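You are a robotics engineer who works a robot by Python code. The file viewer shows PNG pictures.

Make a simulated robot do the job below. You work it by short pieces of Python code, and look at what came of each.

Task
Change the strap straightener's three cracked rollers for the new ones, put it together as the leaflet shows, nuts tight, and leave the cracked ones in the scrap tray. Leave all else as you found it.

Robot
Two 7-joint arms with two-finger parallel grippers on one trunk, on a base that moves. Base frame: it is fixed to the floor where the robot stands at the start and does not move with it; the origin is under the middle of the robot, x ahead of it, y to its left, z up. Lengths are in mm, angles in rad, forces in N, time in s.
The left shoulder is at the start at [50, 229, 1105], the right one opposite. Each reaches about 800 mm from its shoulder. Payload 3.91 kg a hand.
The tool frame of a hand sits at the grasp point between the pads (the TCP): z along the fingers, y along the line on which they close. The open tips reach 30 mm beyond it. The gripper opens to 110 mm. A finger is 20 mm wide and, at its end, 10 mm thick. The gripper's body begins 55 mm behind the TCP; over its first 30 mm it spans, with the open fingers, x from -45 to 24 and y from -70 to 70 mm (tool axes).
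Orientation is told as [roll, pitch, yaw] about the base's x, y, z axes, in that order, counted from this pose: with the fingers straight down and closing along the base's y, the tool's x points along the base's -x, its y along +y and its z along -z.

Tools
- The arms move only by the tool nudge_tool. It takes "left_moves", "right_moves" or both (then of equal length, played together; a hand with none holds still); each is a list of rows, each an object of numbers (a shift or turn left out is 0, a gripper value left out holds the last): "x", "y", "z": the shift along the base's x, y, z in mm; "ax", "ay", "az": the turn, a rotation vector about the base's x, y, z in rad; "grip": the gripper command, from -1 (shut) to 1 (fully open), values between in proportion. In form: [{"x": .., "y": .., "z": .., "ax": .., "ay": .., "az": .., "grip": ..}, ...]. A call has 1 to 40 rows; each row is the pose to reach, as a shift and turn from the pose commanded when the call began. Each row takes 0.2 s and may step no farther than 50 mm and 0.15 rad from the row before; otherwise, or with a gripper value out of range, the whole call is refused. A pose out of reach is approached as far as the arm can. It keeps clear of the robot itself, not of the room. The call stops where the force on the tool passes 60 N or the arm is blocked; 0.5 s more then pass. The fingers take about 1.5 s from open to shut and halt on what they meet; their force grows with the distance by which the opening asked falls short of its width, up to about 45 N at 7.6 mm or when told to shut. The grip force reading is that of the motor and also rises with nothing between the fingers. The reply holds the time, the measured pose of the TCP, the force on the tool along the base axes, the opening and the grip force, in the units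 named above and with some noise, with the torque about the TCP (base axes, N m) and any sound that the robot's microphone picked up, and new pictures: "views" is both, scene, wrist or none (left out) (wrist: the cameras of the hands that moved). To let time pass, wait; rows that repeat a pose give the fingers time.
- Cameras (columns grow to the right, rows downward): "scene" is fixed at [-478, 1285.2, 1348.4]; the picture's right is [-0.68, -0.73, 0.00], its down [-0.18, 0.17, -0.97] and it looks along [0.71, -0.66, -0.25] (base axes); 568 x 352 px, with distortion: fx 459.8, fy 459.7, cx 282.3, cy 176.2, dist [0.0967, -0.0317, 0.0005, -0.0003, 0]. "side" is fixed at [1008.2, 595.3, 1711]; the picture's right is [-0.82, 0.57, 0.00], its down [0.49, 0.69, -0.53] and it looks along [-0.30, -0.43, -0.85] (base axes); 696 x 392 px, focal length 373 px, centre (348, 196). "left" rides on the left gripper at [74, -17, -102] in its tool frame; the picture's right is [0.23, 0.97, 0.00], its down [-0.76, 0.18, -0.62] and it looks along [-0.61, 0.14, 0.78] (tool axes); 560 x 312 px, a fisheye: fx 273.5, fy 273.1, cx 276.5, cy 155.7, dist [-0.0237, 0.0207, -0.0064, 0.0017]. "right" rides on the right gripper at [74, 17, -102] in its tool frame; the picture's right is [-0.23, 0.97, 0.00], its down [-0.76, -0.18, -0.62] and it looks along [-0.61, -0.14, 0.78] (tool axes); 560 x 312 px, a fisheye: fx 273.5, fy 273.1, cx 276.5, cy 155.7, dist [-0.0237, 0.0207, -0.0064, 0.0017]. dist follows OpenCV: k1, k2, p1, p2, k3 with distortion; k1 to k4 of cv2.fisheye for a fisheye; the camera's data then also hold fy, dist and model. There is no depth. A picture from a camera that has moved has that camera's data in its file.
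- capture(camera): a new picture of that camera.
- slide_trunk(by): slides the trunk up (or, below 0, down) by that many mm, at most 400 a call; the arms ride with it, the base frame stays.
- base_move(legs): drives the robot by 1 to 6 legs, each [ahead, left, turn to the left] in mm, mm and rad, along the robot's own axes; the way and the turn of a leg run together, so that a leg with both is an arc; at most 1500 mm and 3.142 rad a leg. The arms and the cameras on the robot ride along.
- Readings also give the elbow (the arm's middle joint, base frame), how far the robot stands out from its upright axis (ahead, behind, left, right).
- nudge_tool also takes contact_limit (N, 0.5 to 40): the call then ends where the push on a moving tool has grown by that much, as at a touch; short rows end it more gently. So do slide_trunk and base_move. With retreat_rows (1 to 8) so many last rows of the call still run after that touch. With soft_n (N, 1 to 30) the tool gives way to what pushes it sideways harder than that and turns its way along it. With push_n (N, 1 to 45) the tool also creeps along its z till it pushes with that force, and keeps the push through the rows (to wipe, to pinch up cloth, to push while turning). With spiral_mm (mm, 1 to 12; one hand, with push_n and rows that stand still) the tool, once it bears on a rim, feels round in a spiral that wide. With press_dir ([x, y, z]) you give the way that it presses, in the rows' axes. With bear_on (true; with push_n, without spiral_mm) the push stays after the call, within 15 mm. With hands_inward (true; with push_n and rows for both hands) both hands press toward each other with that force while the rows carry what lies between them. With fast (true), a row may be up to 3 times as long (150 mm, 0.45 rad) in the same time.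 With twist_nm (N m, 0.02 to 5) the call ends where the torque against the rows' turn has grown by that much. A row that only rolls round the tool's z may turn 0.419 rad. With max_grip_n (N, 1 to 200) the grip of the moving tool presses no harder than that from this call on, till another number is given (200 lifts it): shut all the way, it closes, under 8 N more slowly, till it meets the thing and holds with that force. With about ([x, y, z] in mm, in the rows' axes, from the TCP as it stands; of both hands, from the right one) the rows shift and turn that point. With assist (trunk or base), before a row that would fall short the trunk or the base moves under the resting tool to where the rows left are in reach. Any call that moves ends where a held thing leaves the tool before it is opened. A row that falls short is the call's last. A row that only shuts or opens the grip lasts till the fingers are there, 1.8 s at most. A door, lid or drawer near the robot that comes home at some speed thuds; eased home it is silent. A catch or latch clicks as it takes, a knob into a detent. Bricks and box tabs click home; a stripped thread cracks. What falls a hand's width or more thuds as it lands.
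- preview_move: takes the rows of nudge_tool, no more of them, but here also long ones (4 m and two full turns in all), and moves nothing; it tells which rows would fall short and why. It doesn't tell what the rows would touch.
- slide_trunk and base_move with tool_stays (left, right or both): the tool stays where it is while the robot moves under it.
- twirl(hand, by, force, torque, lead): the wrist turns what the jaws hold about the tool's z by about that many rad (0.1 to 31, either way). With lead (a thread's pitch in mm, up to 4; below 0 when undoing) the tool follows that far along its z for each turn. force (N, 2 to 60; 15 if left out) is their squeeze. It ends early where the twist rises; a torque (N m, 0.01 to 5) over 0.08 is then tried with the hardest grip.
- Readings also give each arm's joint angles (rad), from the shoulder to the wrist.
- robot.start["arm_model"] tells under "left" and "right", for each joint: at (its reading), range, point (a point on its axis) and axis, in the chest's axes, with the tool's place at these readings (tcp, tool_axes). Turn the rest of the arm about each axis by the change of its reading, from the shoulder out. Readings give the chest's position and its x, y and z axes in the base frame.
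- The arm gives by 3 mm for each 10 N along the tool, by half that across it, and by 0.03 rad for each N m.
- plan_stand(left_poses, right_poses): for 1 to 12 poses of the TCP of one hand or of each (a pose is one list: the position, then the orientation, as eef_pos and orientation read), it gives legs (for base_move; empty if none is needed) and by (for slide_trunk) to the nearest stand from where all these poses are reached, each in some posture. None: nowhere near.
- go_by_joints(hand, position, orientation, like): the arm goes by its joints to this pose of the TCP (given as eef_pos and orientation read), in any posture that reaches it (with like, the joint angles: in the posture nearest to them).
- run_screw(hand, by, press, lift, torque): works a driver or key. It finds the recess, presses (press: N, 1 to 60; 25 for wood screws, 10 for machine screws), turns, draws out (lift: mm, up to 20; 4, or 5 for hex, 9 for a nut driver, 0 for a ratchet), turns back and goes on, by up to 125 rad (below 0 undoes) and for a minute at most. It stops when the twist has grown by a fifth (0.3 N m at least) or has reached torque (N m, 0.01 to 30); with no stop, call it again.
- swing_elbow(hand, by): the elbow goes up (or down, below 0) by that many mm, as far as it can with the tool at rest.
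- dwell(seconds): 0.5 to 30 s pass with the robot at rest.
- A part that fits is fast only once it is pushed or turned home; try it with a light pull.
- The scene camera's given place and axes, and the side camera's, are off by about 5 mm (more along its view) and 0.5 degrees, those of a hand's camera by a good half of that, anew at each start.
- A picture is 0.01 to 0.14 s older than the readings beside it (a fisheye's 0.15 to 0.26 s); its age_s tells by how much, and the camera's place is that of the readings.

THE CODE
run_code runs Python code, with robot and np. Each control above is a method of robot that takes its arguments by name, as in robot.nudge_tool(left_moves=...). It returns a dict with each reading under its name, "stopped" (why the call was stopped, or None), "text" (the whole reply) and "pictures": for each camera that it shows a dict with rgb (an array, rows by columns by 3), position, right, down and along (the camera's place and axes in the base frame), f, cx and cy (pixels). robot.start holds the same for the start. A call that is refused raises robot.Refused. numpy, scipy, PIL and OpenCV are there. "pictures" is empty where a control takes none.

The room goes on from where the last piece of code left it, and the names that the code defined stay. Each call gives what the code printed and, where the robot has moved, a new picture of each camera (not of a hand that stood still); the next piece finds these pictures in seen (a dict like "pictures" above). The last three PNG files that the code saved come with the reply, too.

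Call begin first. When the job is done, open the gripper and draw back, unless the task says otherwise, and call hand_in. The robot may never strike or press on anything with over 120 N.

Request:
begin()

```text
The code runs in /workdir/runs/start0.
time: 0.0
left_eef_pos: [442.9, 235.1, 1091.8]
left_orientation: [0.0, 0.001, 0.001]
left_ft_force: [0.3, 0.0, -0.2]
left_moment: [-0.02, -0.01, 0.01]
left_gripper_width: 109.9
left_grasp_force: 0.1
left_joint angles: [1.745, 0.824, -1.234, 1.707, -1.374, 2.011, -2.192]
left_elbow: [269.2, 444.1, 1152.6]
right_eef_pos: [400.4, -114.5, 1043.2]
right_orientation: [0.001, -0.001, -0.001]
right_ft_force: [-0.1, 0.6, 0.2]
right_moment: [0.0, -0.01, -0.01]
right_gripper_width: 109.9
right_grasp_force: 0.0
right_joint angles: [1.573, 0.565, -1.148, 1.888, -1.428, 1.972, -1.789]
right_elbow: [322.4, -379.2, 1114.3]
trunk travel left (down, up): [-325.0, 178.0]
robot x, y, heading: [-0.4, -0.2, -0.003]
stands out: [491.0, 295.0, 514.0, 447.0]
chest position: [0.5, -0.5, 1105.4]
chest axes: [[1.0, 0.0, 0.0], [0.0, 1.0, 0.0], [0.0, 0.0, 1.0]]
at 0 s; pictures: scene, right, left, side
```

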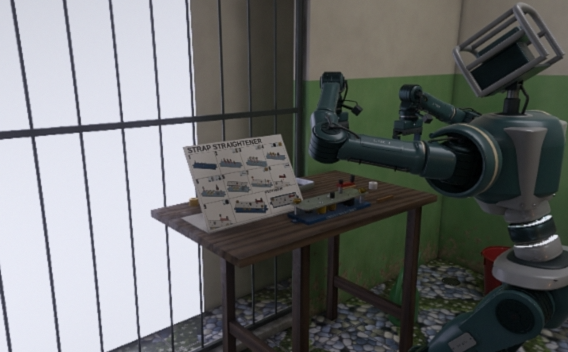

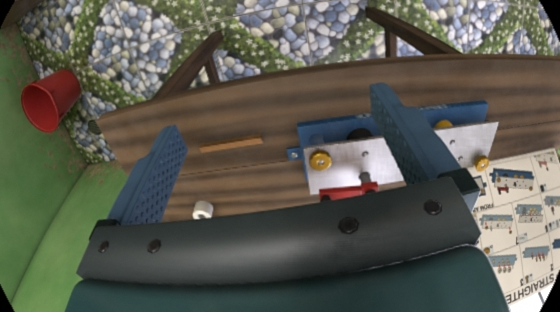

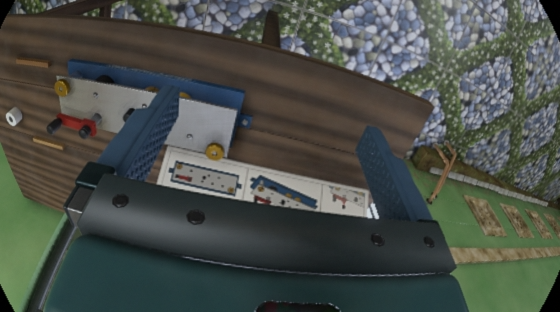

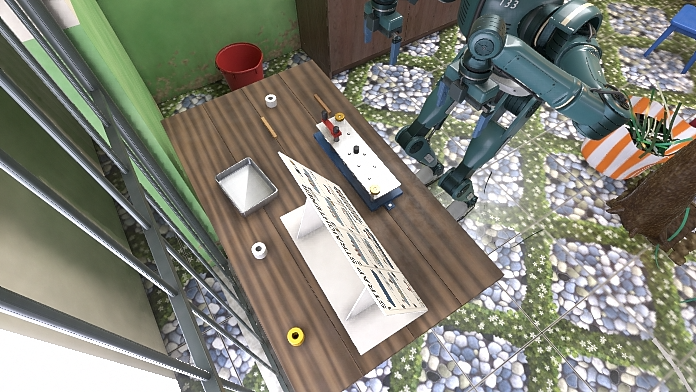

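```python
import cv2, os
from PIL import Image
print(os.getcwd())
print(robot.start.keys())
for k,v in robot.start['pictures'].items():
    print(k,{a:b for a,b in v.items() if a!='rgb'})
def save(img,name,box=None,s=3):
    if isinstance(img,dict): img=img['rgb']
    if box: img=img[box[1]:box[3],box[0]:box[2]]
    im=cv2.resize(np.ascontiguousarray(img),None,fx=s,fy=s,interpolation=cv2.INTER_CUBIC)
    Image.fromarray(im).save(name)
P=robot.start['pictures']
save(P['scene'],'a.png',(140,120,450,280),5)
save(P['side'],'b.png',(150,50,520,392),4)
print(robot.start['arm_model'])
```

```text
/workdir/runs/start0
dict_keys(['stopped', 'text', 'time', 'left_eef_pos', 'left_orientation', 'left_ft_force', 'left_moment', 'left_gripper_width', 'left_grasp_force', 'left_joint angles', 'left_elbow', 'right_eef_pos', 'right_orientation', 'right_ft_force', 'right_moment', 'right_gripper_width', 'right_grasp_force', 'right_joint angles', 'right_elbow', 'trunk travel left (down, up)', 'robot x, y, heading', 'stands out', 'chest position', 'chest axes', 'pictures', 'arm_model'])
scene {'position': array([-478. , 1285.2, 1348.4]), 'right': array([-0.6782, -0.7348,  0.    ]), 'down': array([-0.1835,  0.1694, -0.9683]), 'along': array([ 0.7115, -0.6567, -0.2498]), 'f': 459.8, 'cx': 282.3, 'cy': 176.2, 'fy': 459.7, 'dist': array([ 0.0967, -0.0317,  0.0005, -0.0003,  0.    ]), 'model': 'radial', 'age_s': 0.082}
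right {'position': array([ 327.3,  -96.9, 1145.9]), 'right': array([ 0.2283,  0.9736, -0.0012]), 'down': array([ 0.7617, -0.1778,  0.6231]), 'along': array([ 0.6064, -0.1432, -0.7822]), 'f': 273.5, 'cx': 276.5, 'cy': 155.7, 'fy': 273.1, 'dist': array([-0.0237,  0.0207, -0.0064,  0.0017]), 'model': 'fisheye', 'age_s': 0.249}
left {'position': array([ 370.1,  218.2, 1193.5]), 'right': array([-0.2298,  0.9732, -0.001 ]), 'down': array([0.7612, 0.1803, 0.623 ]), 'along': array([ 0.6065,  0.1425, -0.7822]), 'f': 273.5, 'cx': 276.5, 'cy': 155.7, 'fy': 273.1, 'dist': array([-0.0237,  0.0207, -0.0064,  0.0017]), 'model': 'fisheye', 'age_s': 0.235}
side {'position': array([1008.2,  595.3, 1711. ]), 'right': array([-0.8181,  0.575 ,  0.    ]), 'down': array([ 0.4882,  0.6945, -0.5285]), 'along': array([-0.3039, -0.4324, -0.8489]), 'f': 373.4, 'cx': 348.0, 'cy': 196.0, 'age_s': 0.119}
{'left': {'at': [1.74498, 0.82327, -1.23377, 1.70693, -1.37323, 2.00992, -2.19161], 'range': [[-1.15192, 2.96706], [-0.40143, 2.56563], [-2.56563, 2.56563], [0.03491, 2.51327], [-2.86234, 2.86234], [-2.00713, 2.00713], [-3.00197, 3.00197]], 'point': [[50.0, 164.6, 0.0], [50.0, 229.0, 0.0], [112.3, 297.2, 11.0], [270.0, 443.5, 45.4], [335.7, 385.7, 89.8], [443.3, 235.7, 176.7], [443.3, 235.7, 121.7]], 'axis': [[0.0, -1.0, 0.0], [-0.1733, 0.0, 0.9849], [-0.6696, -0.7333, -0.1178], [0.4024, -0.2248, -0.8874], [-0.5277, 0.7352, -0.4256], [0.8125, 0.5829, -0.0005], [0.0001, 0.0006, 1.0]], 'slides': [False, False, False, False, False, False, False], 'tcp': [443.3, 235.6, -13.3], 'tool_axes': [[-1.0, -0.0015, 0.0001], [-0.0015, 1.0, -0.0006], [-0.0001, -0.0006, -1.0]]}, 'right': {'at': [1.57324, 0.56479, -1.1479, 1.88862, -1.42838, 1.97187, -1.78809], 'range': [[-1.15192, 2.96706], [-0.40143, 2.56563], [-2.56563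, 2.56563], [0.03491, 2.51327], [-2.86234, 2.86234], [-2.00713, 2.00713], [-3.00197, 3.00197]], 'point': [[50.0, -164.6, 0.0], [50.0, -229.0, 0.0], [128.6, -278.8, 0.2], [321.6, -379.5, 8.9], [359.8, -298.6, 49.0], [400.3, -115.2, 128.6], [400.3, -115.2, 73.6]], 'axis': [[0.0, -1.0, 0.0], [0.0025, 0.0, -1.0], [0.8447, -0.5352, 0.0021], [-0.222, -0.3467, 0.9113], [0.1986, 0.899, 0.3904], [-0.9765, 0.2157, 0.0], [0.0, 0.0001, -1.0]], 'slides': [False, False, False, False, False, False, False], 'tcp': [400.3, -115.2, -61.4], 'tool_axes': [[-1.0, 0.0001, 0.0], [0.0001, 1.0, 0.0001], [0.0, 0.0001, -1.0]]}}
at 0 s; pictures: a.png, b.png
```

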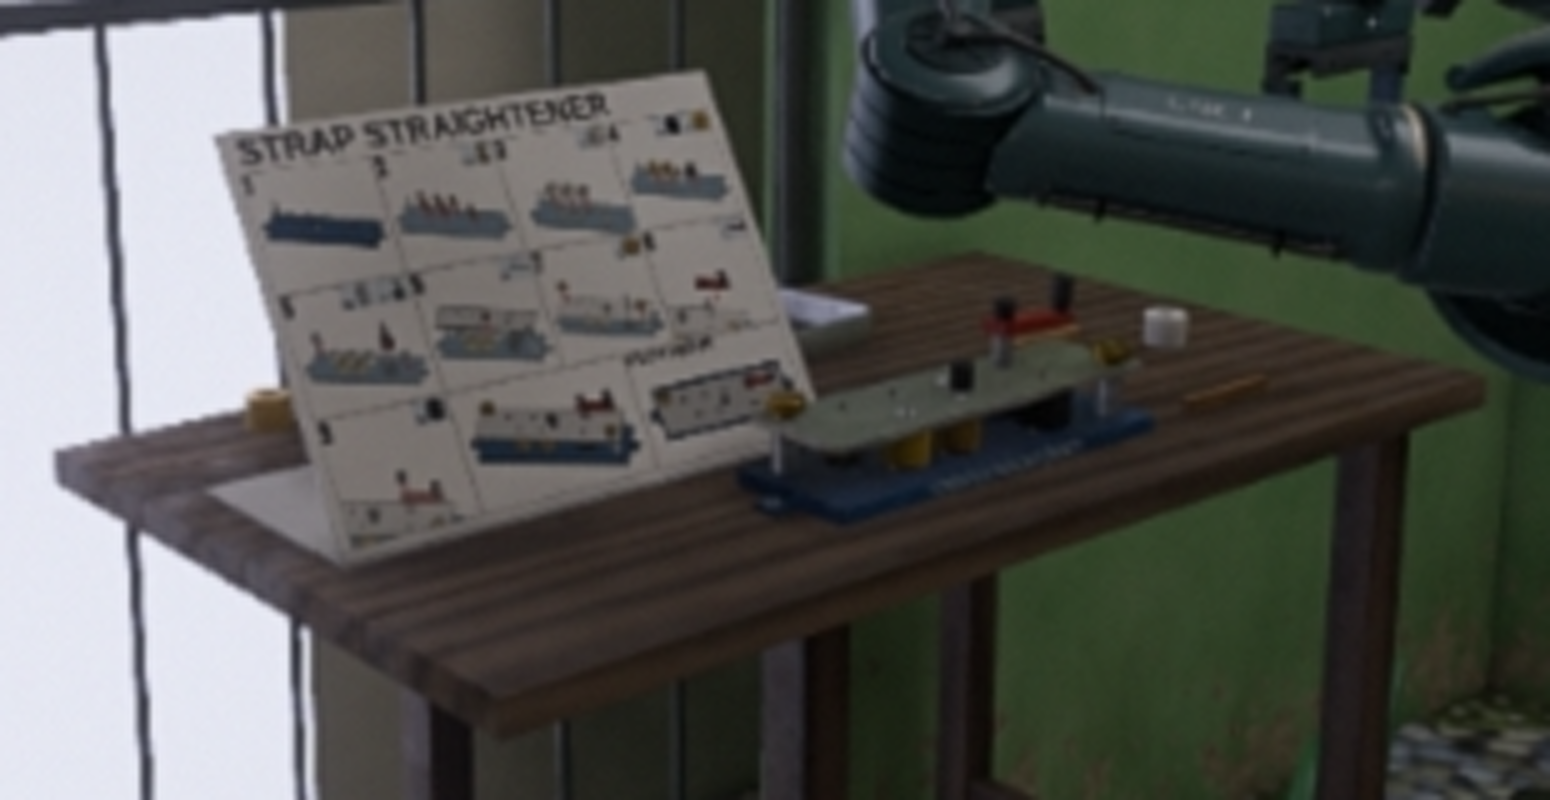

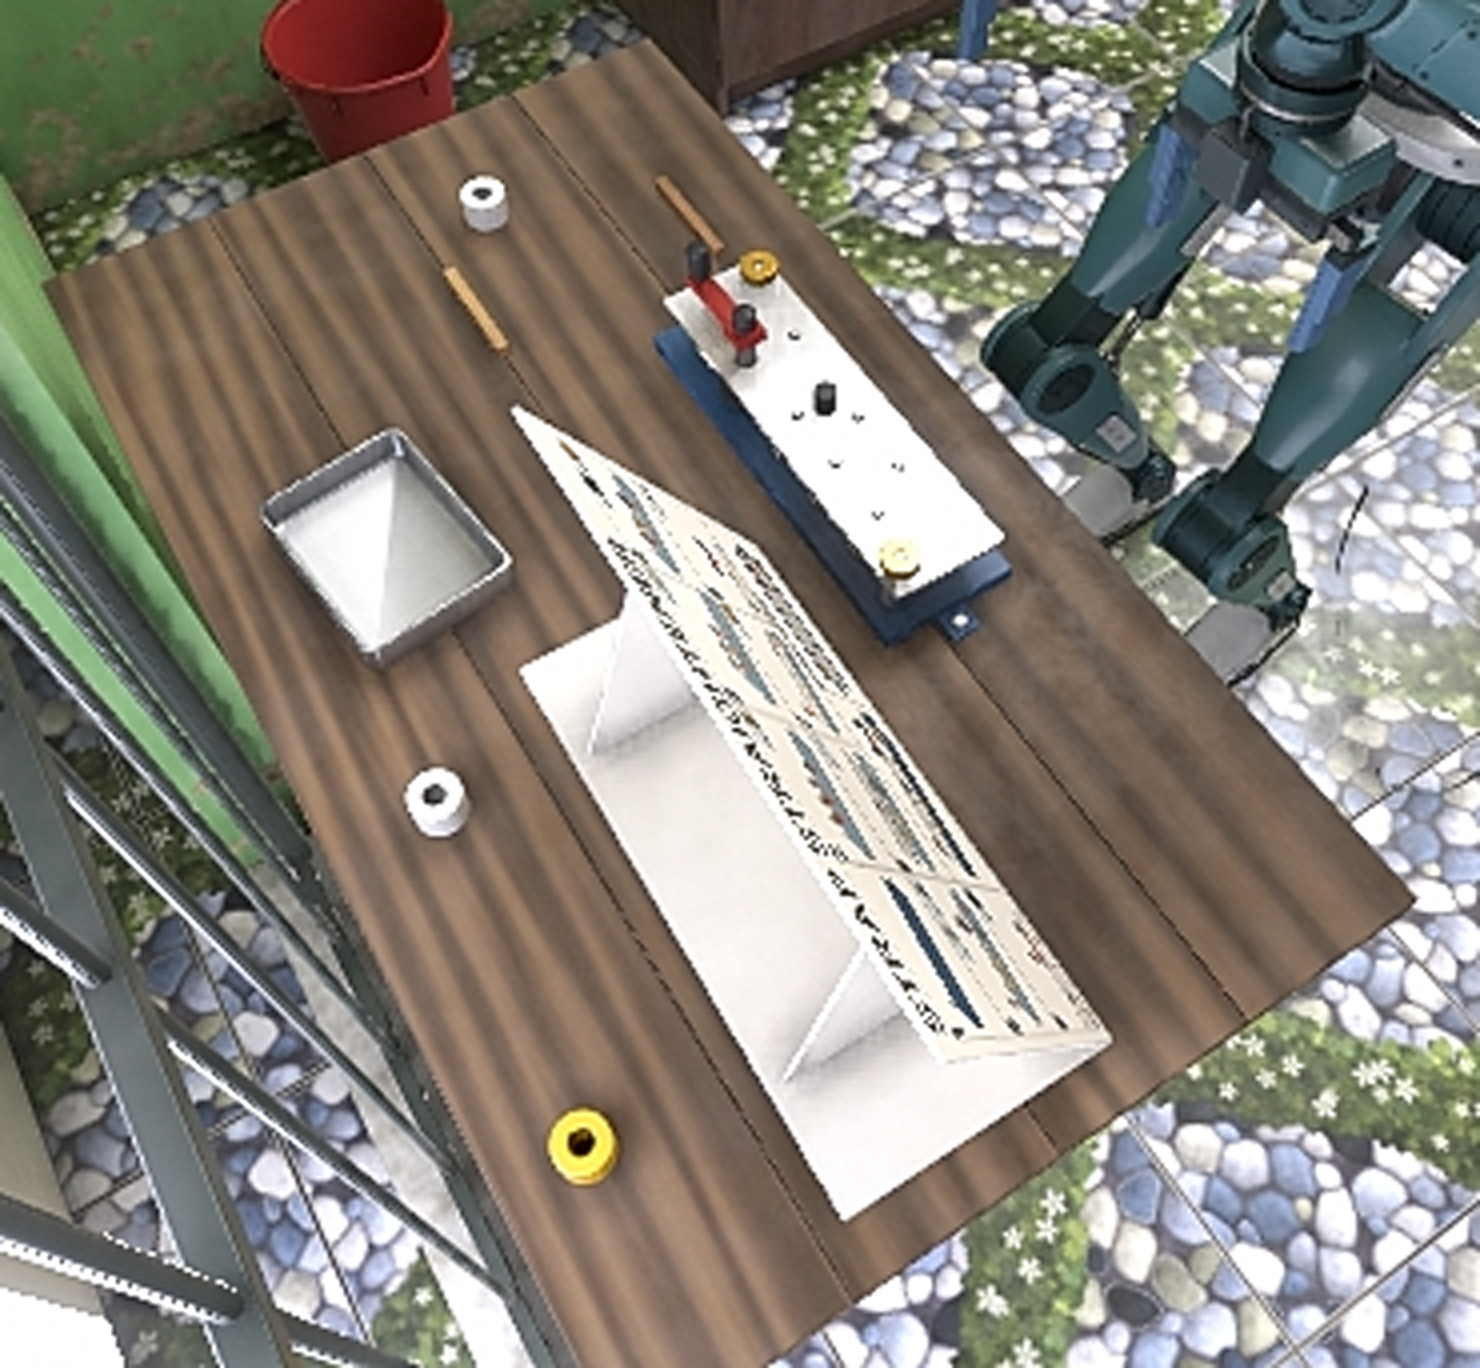

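```python
from scipy.spatial.transform import Rotation as Rot
np.set_printoptions(precision=2,suppress=True,linewidth=150)
def ray(c,u,v):
    K=np.array([[c['f'],0,c['cx']],[0,c.get('fy',c['f']),c['cy']],[0,0,1.]])
    p=np.array([[[u,v]]],float)
    m=c.get('model')
    if m=='fisheye': q=cv2.fisheye.undistortPoints(p,K,np.array(c['dist'],float))[0,0]
    elif m=='radial': q=cv2.undistortPoints(p,K,np.array(c['dist'],float))[0,0]
    else: q=np.array([(u-c['cx'])/c['f'],(v-c['cy'])/c['f']])
    d=q[0]*np.array(c['right'])+q[1]*np.array(c['down'])+np.array(c['along'])
    return np.array(c['position'],float),d/np.linalg.norm(d)
def proj(c,X):
    X=np.atleast_2d(np.array(X,float))-c['position']
    Y=np.stack([X@c['right'],X@c['down'],X@c['along']],1)
    K=np.array([[c['f'],0,c['cx']],[0,c.get('fy',c['f']),c['cy']],[0,0,1.]])
    m=c.get('model')
    if m=='fisheye':
        r=np.hypot(Y[:,0],Y[:,1])+1e-12; th=np.arctan2(r,Y[:,2]); k=c['dist']
        td=th*(1+k[0]*th**2+k[1]*th**4+k[2]*th**6+k[3]*th**8)
        o=np.stack([K[0,0]*td*Y[:,0]/r+K[0,2],K[1,1]*td*Y[:,1]/r+K[1,2]],1)
    else:
        o=cv2.projectPoints(Y,np.zeros(3),np.zeros(3),K,np.array(c.get('dist',np.zeros(5)),float))[0][:,0]
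    return o if len(o)>1 else o[0]
def onz(c,u,v,z):
    o,d=ray(c,u,v); return o+d*(z-o[2])/d[2]
def tri(*obs):
    A=np.zeros((3,3));b=np.zeros(3);rs=[]
    for c,u,v in obs:
        o,d=ray(c,u,v);M=np.eye(3)-np.outer(d,d);A+=M;b+=M@o;rs.append((o,M))
    X=np.linalg.solve(A,b)
    return X,[round(float(np.linalg.norm(M@(X-o))),1) for o,M in rs]
sc=lambda u,v:(P['scene'],140+u/5-.4,120+v/5-.4)
sd=lambda u,v:(P['side'],150+u/4-.375,50+v/4-.375)
for n,a,b in [('nutL',(785,403),(899,556)),('nutR',(1112,350),(759,266)),('white1',(1165,312),(483,193)),('yellow',(268,397),(581,1140)),
 ('leafTL',(217,135),(946,1060)),('leafTR',(705,70),(514,408)),('leafBL',(345,562),(1110,1040)),('tableFL',(497,700),(1414,902)),('tableFR',(1485,378),(650,41)),('tableBR',(975,255),(45,287)),('knob',(961,366),(825,387)),('cranknob',(1063,279),(698,246)),('cap',(1004,300),(744,310))]:
    print(n,*tri(sc(*a),sd(*b)))
```

```text
nutL [633.32 186.6  859.31] [3.3, 3.3]
nutR [559.58 -89.46 859.87] [2.3, 2.3]
white1 [ 681.2  -321.91  822.43] [1.5, 1.5]
yellow [1004.52  379.9   819.13] [3.7, 3.7]
leafTL [ 860.14  498.65 1059.54] [1.6, 1.6]
leafTR [ 835.82   81.04 1060.88] [0.5, 0.5]
leafBL [713.01 507.77 800.65] [2.2, 2.2]
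tableFL [493.22 553.01 792.52] [2.4, 2.4]
tableFR [ 444.8  -440.18  791.58] [1.8, 1.8]
tableBR [1020.15 -464.97  790.04] [3.3, 3.3]
knob [593.03  44.21 867.57] [3.9, 3.9]
cranknob [610.75 -92.68 906.63] [3.5, 3.5]
cap [614.61 -26.8  900.31] [2.8, 2.8]
at 0 s; pictures: none, as the robot has not moved
```

```python
R0=np.diag([-1.,1,-1])
def Rof(rpy): return Rot.from_euler('xyz',rpy).as_matrix()@R0
def rpyof(R): return Rot.from_matrix(R@R0.T).as_euler('xyz')
S={'last':robot.start}
def upd(r):
    S['last']=r; return r
def pose(h):
    r=S['last']; return np.array(r[h+'_eef_pos'],float),Rof(r[h+'_orientation'])
def st(h=None,r=None):
    r=r or S['last']
    for k in ([h] if h else ['left','right']):
        print(k,'p',np.array(r[k+'_eef_pos']),'o',np.round(r[k+'_orientation'],3).tolist(),'F',np.array(r[k+'_ft_force']),'M',r[k+'_moment'],'w',r[k+'_gripper_width'],'g',r[k+'_grasp_force'],'stop',r['stopped'])
def row(d,rv=(0,0,0),g=None):
    o=dict(x=float(d[0]),y=float(d[1]),z=float(d[2]),ax=float(rv[0]),ay=float(rv[1]),az=float(rv[2]))
    if g is not None:o['grip']=float(g)
    return o
def mkrows(d,rv,step=30,astep=0.1,g=None,hold=0):
    d=np.array(d,float);rv=np.array(rv,float)
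    n=int(max(1,np.ceil(np.linalg.norm(d)/step),np.ceil(np.linalg.norm(rv)/astep)))
    return [row(d*i/n,rv*i/n,g) for i in range(1,n+1)]+[row(d,rv,g)]*hold
def rel(h,d=(0,0,0),rv=(0,0,0),step=30,astep=0.1,g=None,hold=0,quiet=False,**kw):
    rows=mkrows(d,rv,step,astep,g,hold)
    r=upd(robot.nudge_tool(**{h+'_moves':rows},**kw))
    if not quiet or r['stopped']: st(h)
    return r
def goto(h,p=None,rpy=None,R=None,**kw):
    p0,Rc=pose(h)
    d=np.zeros(3) if p is None else np.array([p0[i] if p[i] is None else p[i] for i in range(3)],float)-p0
    if rpy is not None: R=Rof(rpy)
    rv=np.zeros(3) if R is None else Rot.from_matrix(R@Rc.T).as_rotvec()
    return rel(h,d,rv,**kw)
def cap(c):
    r=robot.capture(camera=c); 
    if 'left_eef_pos' in r: upd(r)
    return r['pictures'][c]
r=goto('left',(660,310,1050),(0,-0.63,-0.05))
print(r['text'])
c=cap('left'); L1=c
save(c['rgb'][::-1,::-1],'a.png',s=3)
```

```text
left p [ 659.9  309.8 1051.2] o [-0.002, -0.63, -0.048] F [-0.3 -0.5 -1. ] M [0.0, 0.01, -0.02] w 109.9 g 0.0 stop None
time: 2.1
left_eef_pos: [659.9, 309.8, 1051.2]
left_orientation: [-0.002, -0.63, -0.048]
left_ft_force: [-0.3, -0.5, -1.0]
left_moment: [0.0, 0.01, -0.02]
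left_gripper_width: 109.9
left_grasp_force: 0.0
left_joint angles: [1.656, 0.782, -1.391, 1.264, -1.85, 1.246, -2.695]
left_elbow: [282.5, 431.8, 1129.8]
right_eef_pos: [400.4, -114.5, 1043.3]
right_orientation: [0.001, -0.001, -0.001]
right_ft_force: [0.6, -0.7, -0.7]
right_moment: [-0.01, 0.06, -0.02]
right_gripper_width: 109.9
right_grasp_force: 0.0
right_joint angles: [1.569, 0.567, -1.15, 1.892, -1.433, 1.969, -1.789]
right_elbow: [321.4, -379.0, 1120.3]
left joints allow a turn about the tool's z of: [0.175, -6.109]
trunk travel left (down, up): [-325.0, 178.0]
robot x, y, heading: [-0.4, -0.2, -0.003]
stands out: [690.0, 295.0, 498.0, 447.0]
chest position: [0.5, 0.3, 1106.5]
chest axes: [[1.0, 0.0, 0.0], [0.0, 1.0, 0.0], [0.0, 0.0, 1.0]]
at 2 s; pictures: scene, left, side, a.png
```

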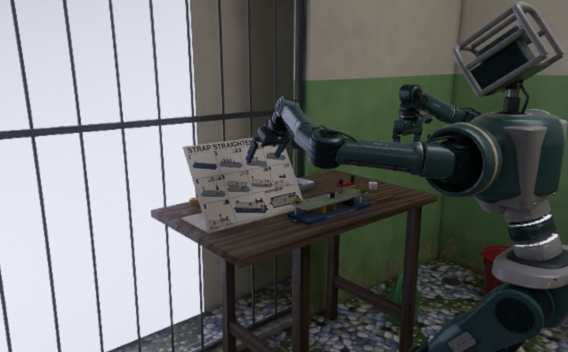

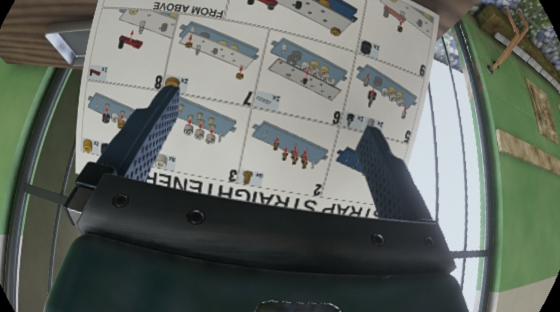

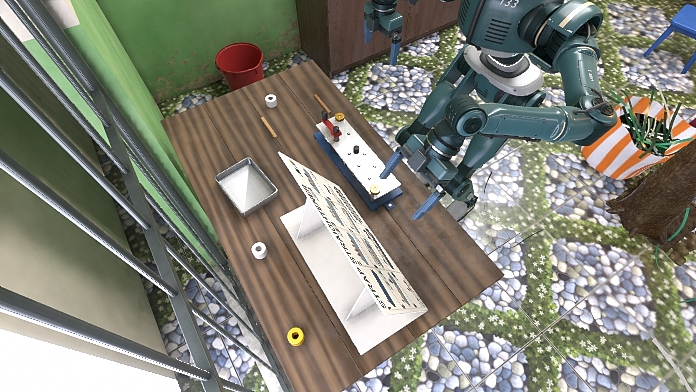

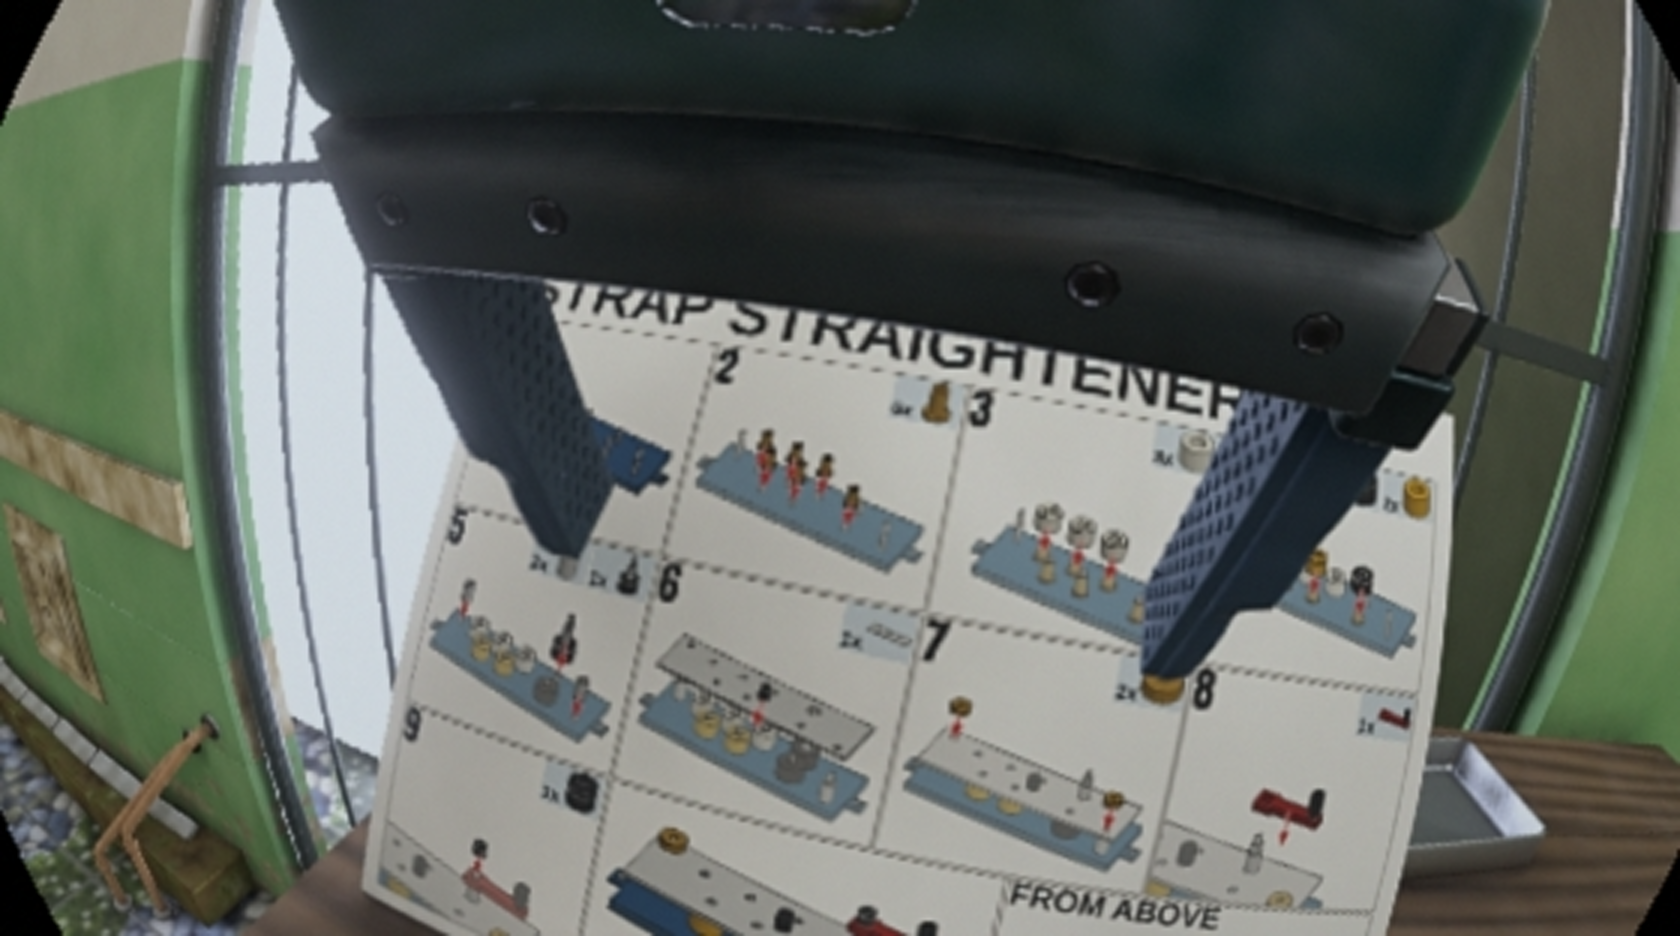

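```python
LO=np.array([860.1,498.6,1059.5]); Lu=np.array([-24.3,-417.6,0]);Lu/=np.linalg.norm(Lu)
Lv=np.array([713,507.8,800.6])-LO; Lv-=Lu*(Lv@Lu); Lv/=np.linalg.norm(Lv); Ln=np.cross(Lv,Lu); print(Ln)
def rect(c,O,u,v,w,h,s):
    a,b=np.meshgrid(np.arange(int(w*s))/s,np.arange(int(h*s))/s)
    X=O+a.reshape(-1,1)*u+b.reshape(-1,1)*v
    q=proj(c,X).astype(np.float32).reshape(a.shape+(2,))
    return cv2.remap(np.ascontiguousarray(c['rgb']),q[...,0],q[...,1],cv2.INTER_CUBIC)
def capn(cn,n=4):
    cs=[cap(cn) for i in range(n)]
    c=dict(cs[-1]); c['rgb']=np.mean([x['rgb'].astype(float) for x in cs],0).round().astype(np.uint8)
    for k in ['position','right','down','along']: c[k]=np.mean([x[k] for x in cs],0)
    return c
leaf={}
def look_leaf(a,b,dist=45,pitch=-0.63):
    R=Rof((0,pitch,-0.05))
    cam=R@np.array([74,-17,-102.]); tip=R@np.array([0,0,30.])
    d=R@np.array([-0.42,0.05,0.9]); d/=np.linalg.norm(d)
    T=LO+a*Lu+b*Lv
    # tcp=T-d*t-cam ; (tcp+tip-T).n=dist
    t=(dist-(tip-cam)@Ln)/(-d@Ln)
    p=T-d*t-cam; print(p)
    goto('left',p,R=R,hold=1)
    c=capn('left'); leaf[(a,b)]=c
    return rect(c,LO+(a-120)*Lu+(b-70)*Lv,Lu,Lv,240,140,6)
Image.fromarray(look_leaf(105,75)).save('a.png')
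Image.fromarray(look_leaf(210,75)).save('b.png')
Image.fromarray(look_leaf(340,75)).save('c.png')
```

```text
[-0.87  0.05  0.49]
[ 765.9   405.64 1050.04]
left p [ 715.6  358.5 1049.9] o [-0.004, -0.631, -0.047] F [-0.1  0.3  0. ] M [0.0, -0.03, 0.02] w 109.9 g 0.0 stop None
[ 759.8   300.82 1050.04]
left p [ 727.4  342.8 1050.2] o [-0.004, -0.631, -0.046] F [0.4 0.1 0.1] M [-0.02, -0.01, -0.02] w 109.9 g 0.0 stop None
[ 752.25  171.04 1050.04]
left p [ 751.5  171.5 1048. ] o [0.004, -0.635, -0.05] F [-0.2 -0.3 -0.2] M [-0.01, 0.0, 0.0] w 109.9 g 0.0 stop None
at 6 s; pictures: scene, left, side, a.png, b.png, c.png
```

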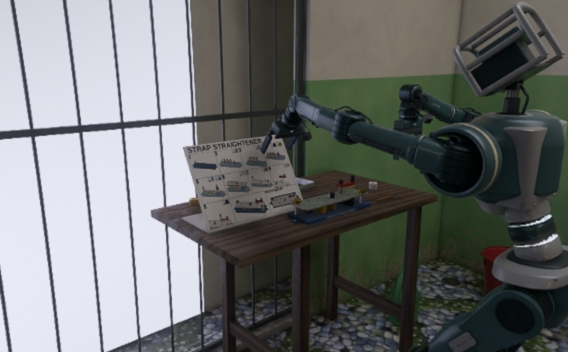

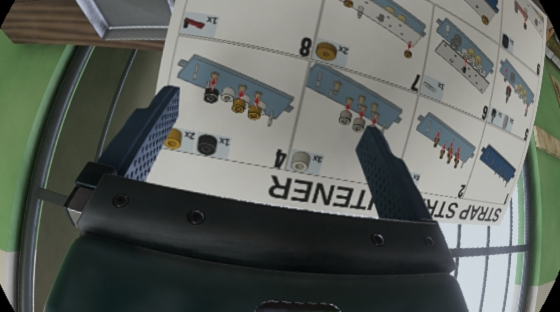

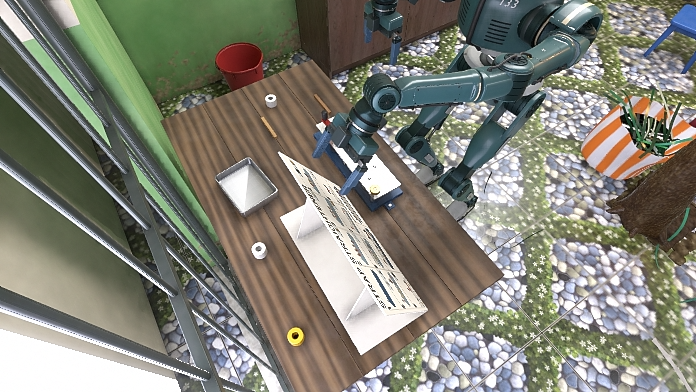

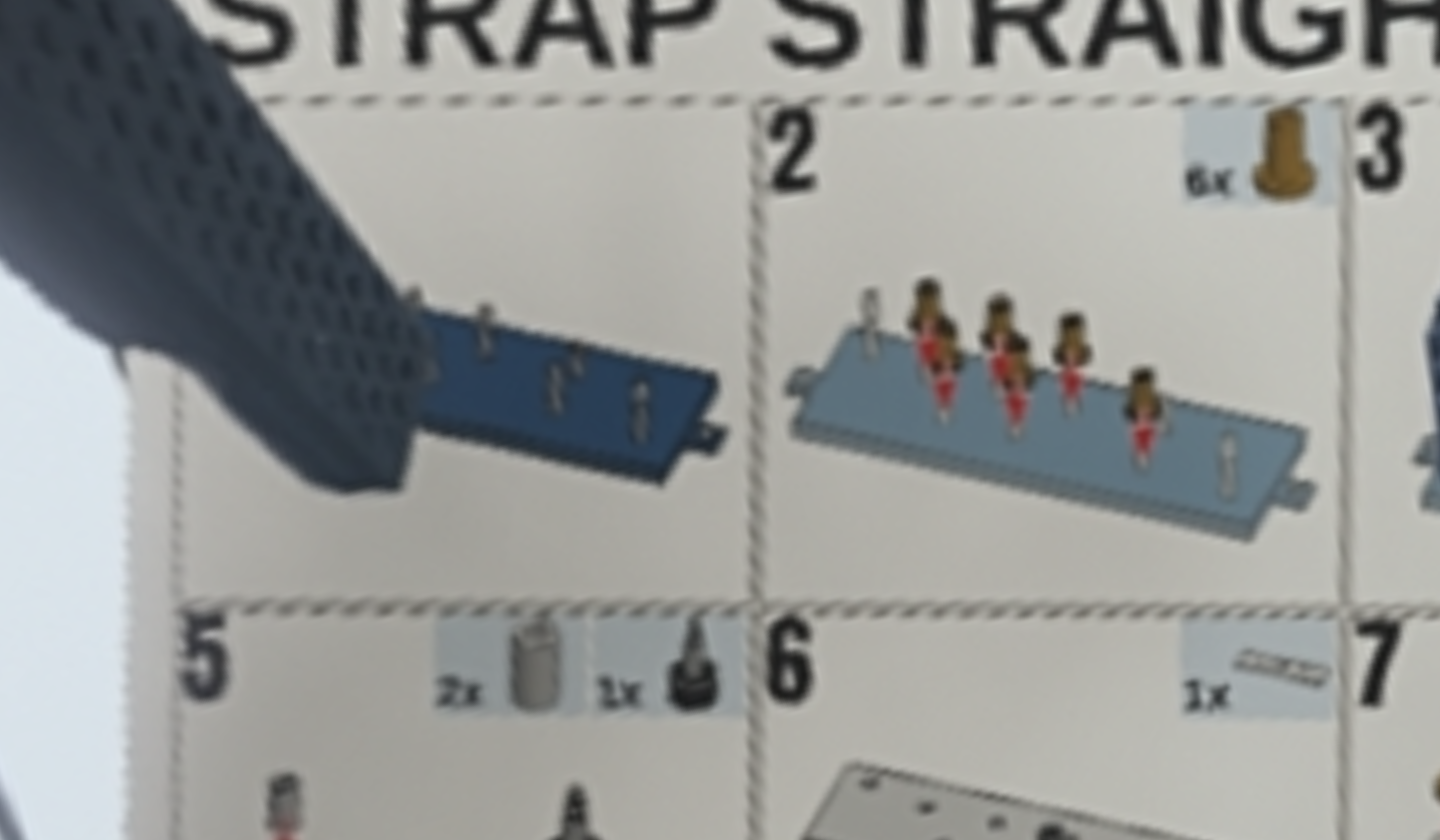

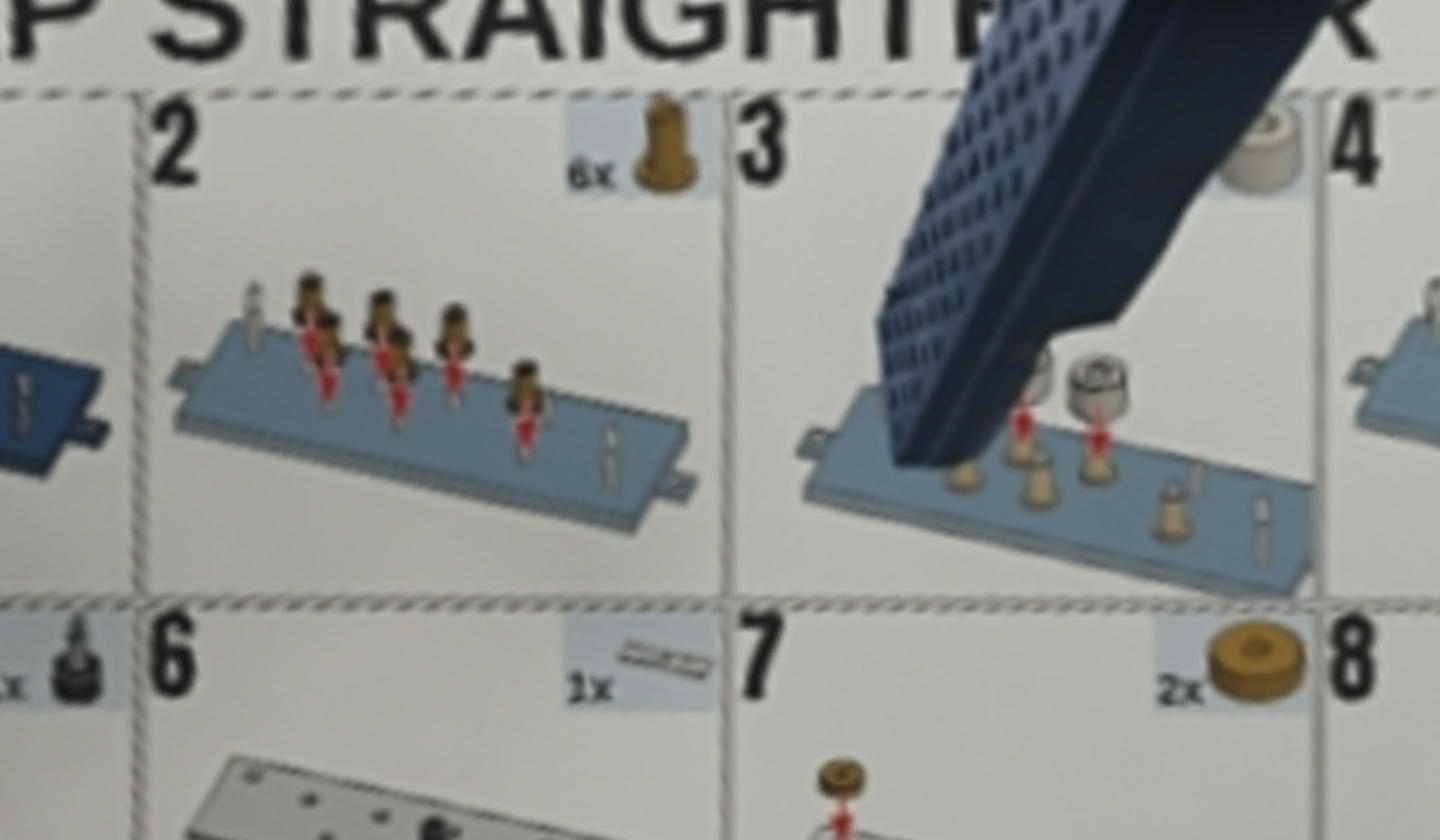

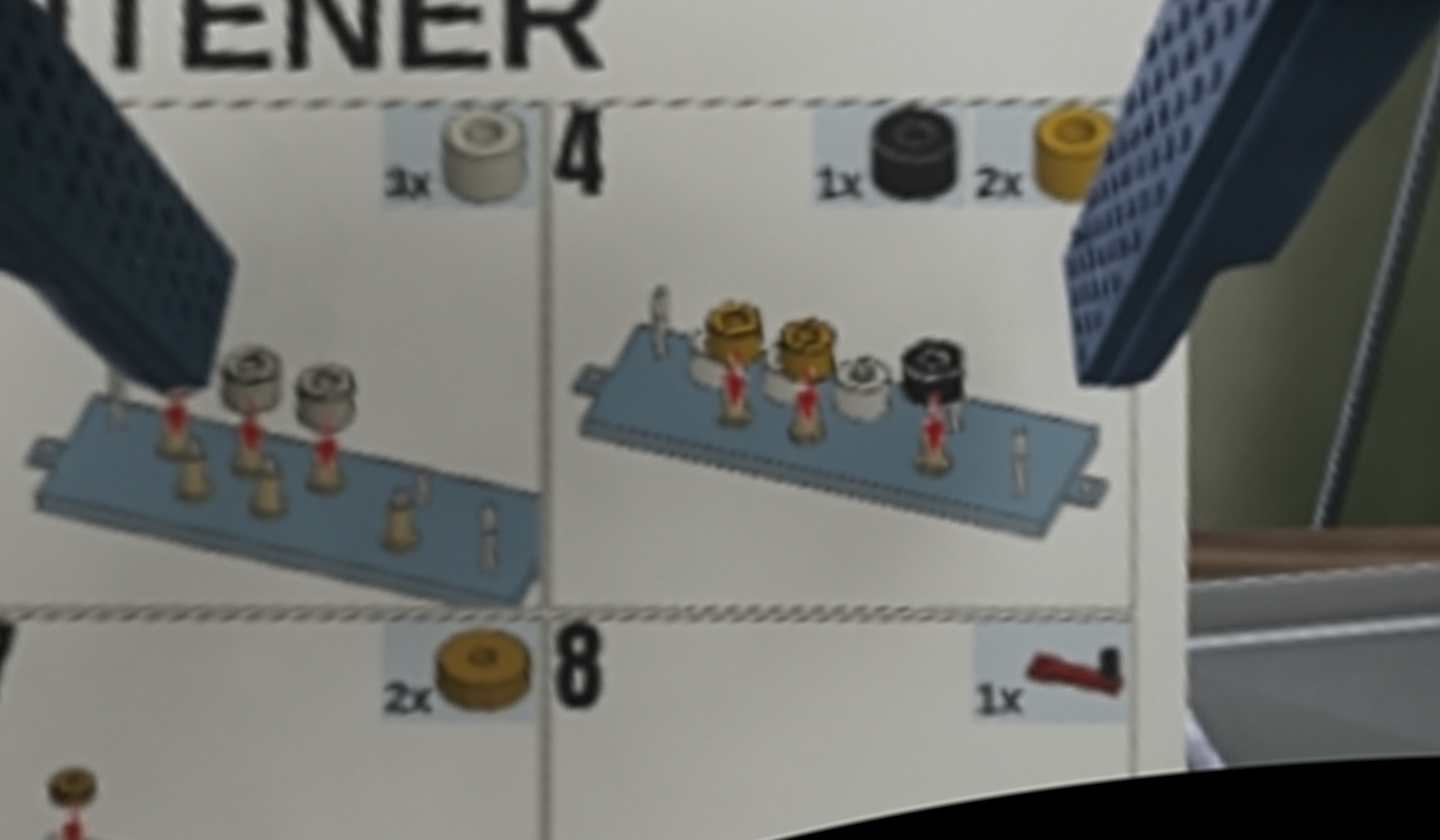

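```python
def goto(h,p=None,rpy=None,R=None,**kw):
    p0,Rc=pose(h)
    d=np.zeros(3) if p is None else np.array([p0[i] if p[i] is None else p[i] for i in range(3)],float)-p0
    if rpy is not None: R=Rof(rpy)
    rv=np.zeros(3) if R is None else Rot.from_matrix(R@Rc.T).as_rotvec()
    r=rel(h,d,rv,**kw)
    e=np.linalg.norm(pose(h)[0]-p0-d)
    if e>4 and not r['stopped']:
        print('OFF by',round(e,1),extra(r))
    return r
def extra(r):
    skip=('time:','left_','right_','trunk travel','robot x','stands out','chest ')
    return ' | '.join(l for l in r['text'].split('\n') if not l.startswith(skip))
goto('left',(680,200,1030))
Image.fromarray(look_leaf(320,160,dist=50)).save('a.png')
Image.fromarray(look_leaf(205,160,dist=50)).save('b.png')
Image.fromarray(look_leaf(85,160,dist=50)).save('c.png')
```

```text
left p [ 678.6  201.8 1030.8] o [0.005, -0.639, -0.048] F [-0.6 -0.1  0.3] M [0.05, 0.02, 0.01] w 109.9 g 0.0 stop None
[707.05 193.42 978.59]
left p [707.2 191.2 978.9] o [-0.001, -0.623, -0.056] F [ 0.2 -0.2 -1.2] M [-0.02, -0.04, -0.02] w 109.9 g 0.0 stop None
[713.73 308.22 978.59]
left p [713.  308.7 978.2] o [0.005, -0.631, -0.05] F [-0.2  0.4  0.3] M [-0.01, -0.01, 0.0] w 109.9 g 0.0 stop None
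[720.7  428.02 978.59]
left p [717.3 372.2 978.4] o [0.005, -0.631, -0.05] F [ 0.7  0.2 -0.1] M [0.01, 0.02, 0.0] w 109.9 g 0.0 stop None
OFF by 55.9 left hand out of reach, approached as far as the arm can: row 3 (row 3: joint 7 at its end (1 is at the shoulder); short by 27.0 mm and 0.0 rad) | left joints allow a turn about the tool's z of: [0.0, -5.934]
at 10 s; pictures: scene, left, side, a.png, b.png, c.png
```

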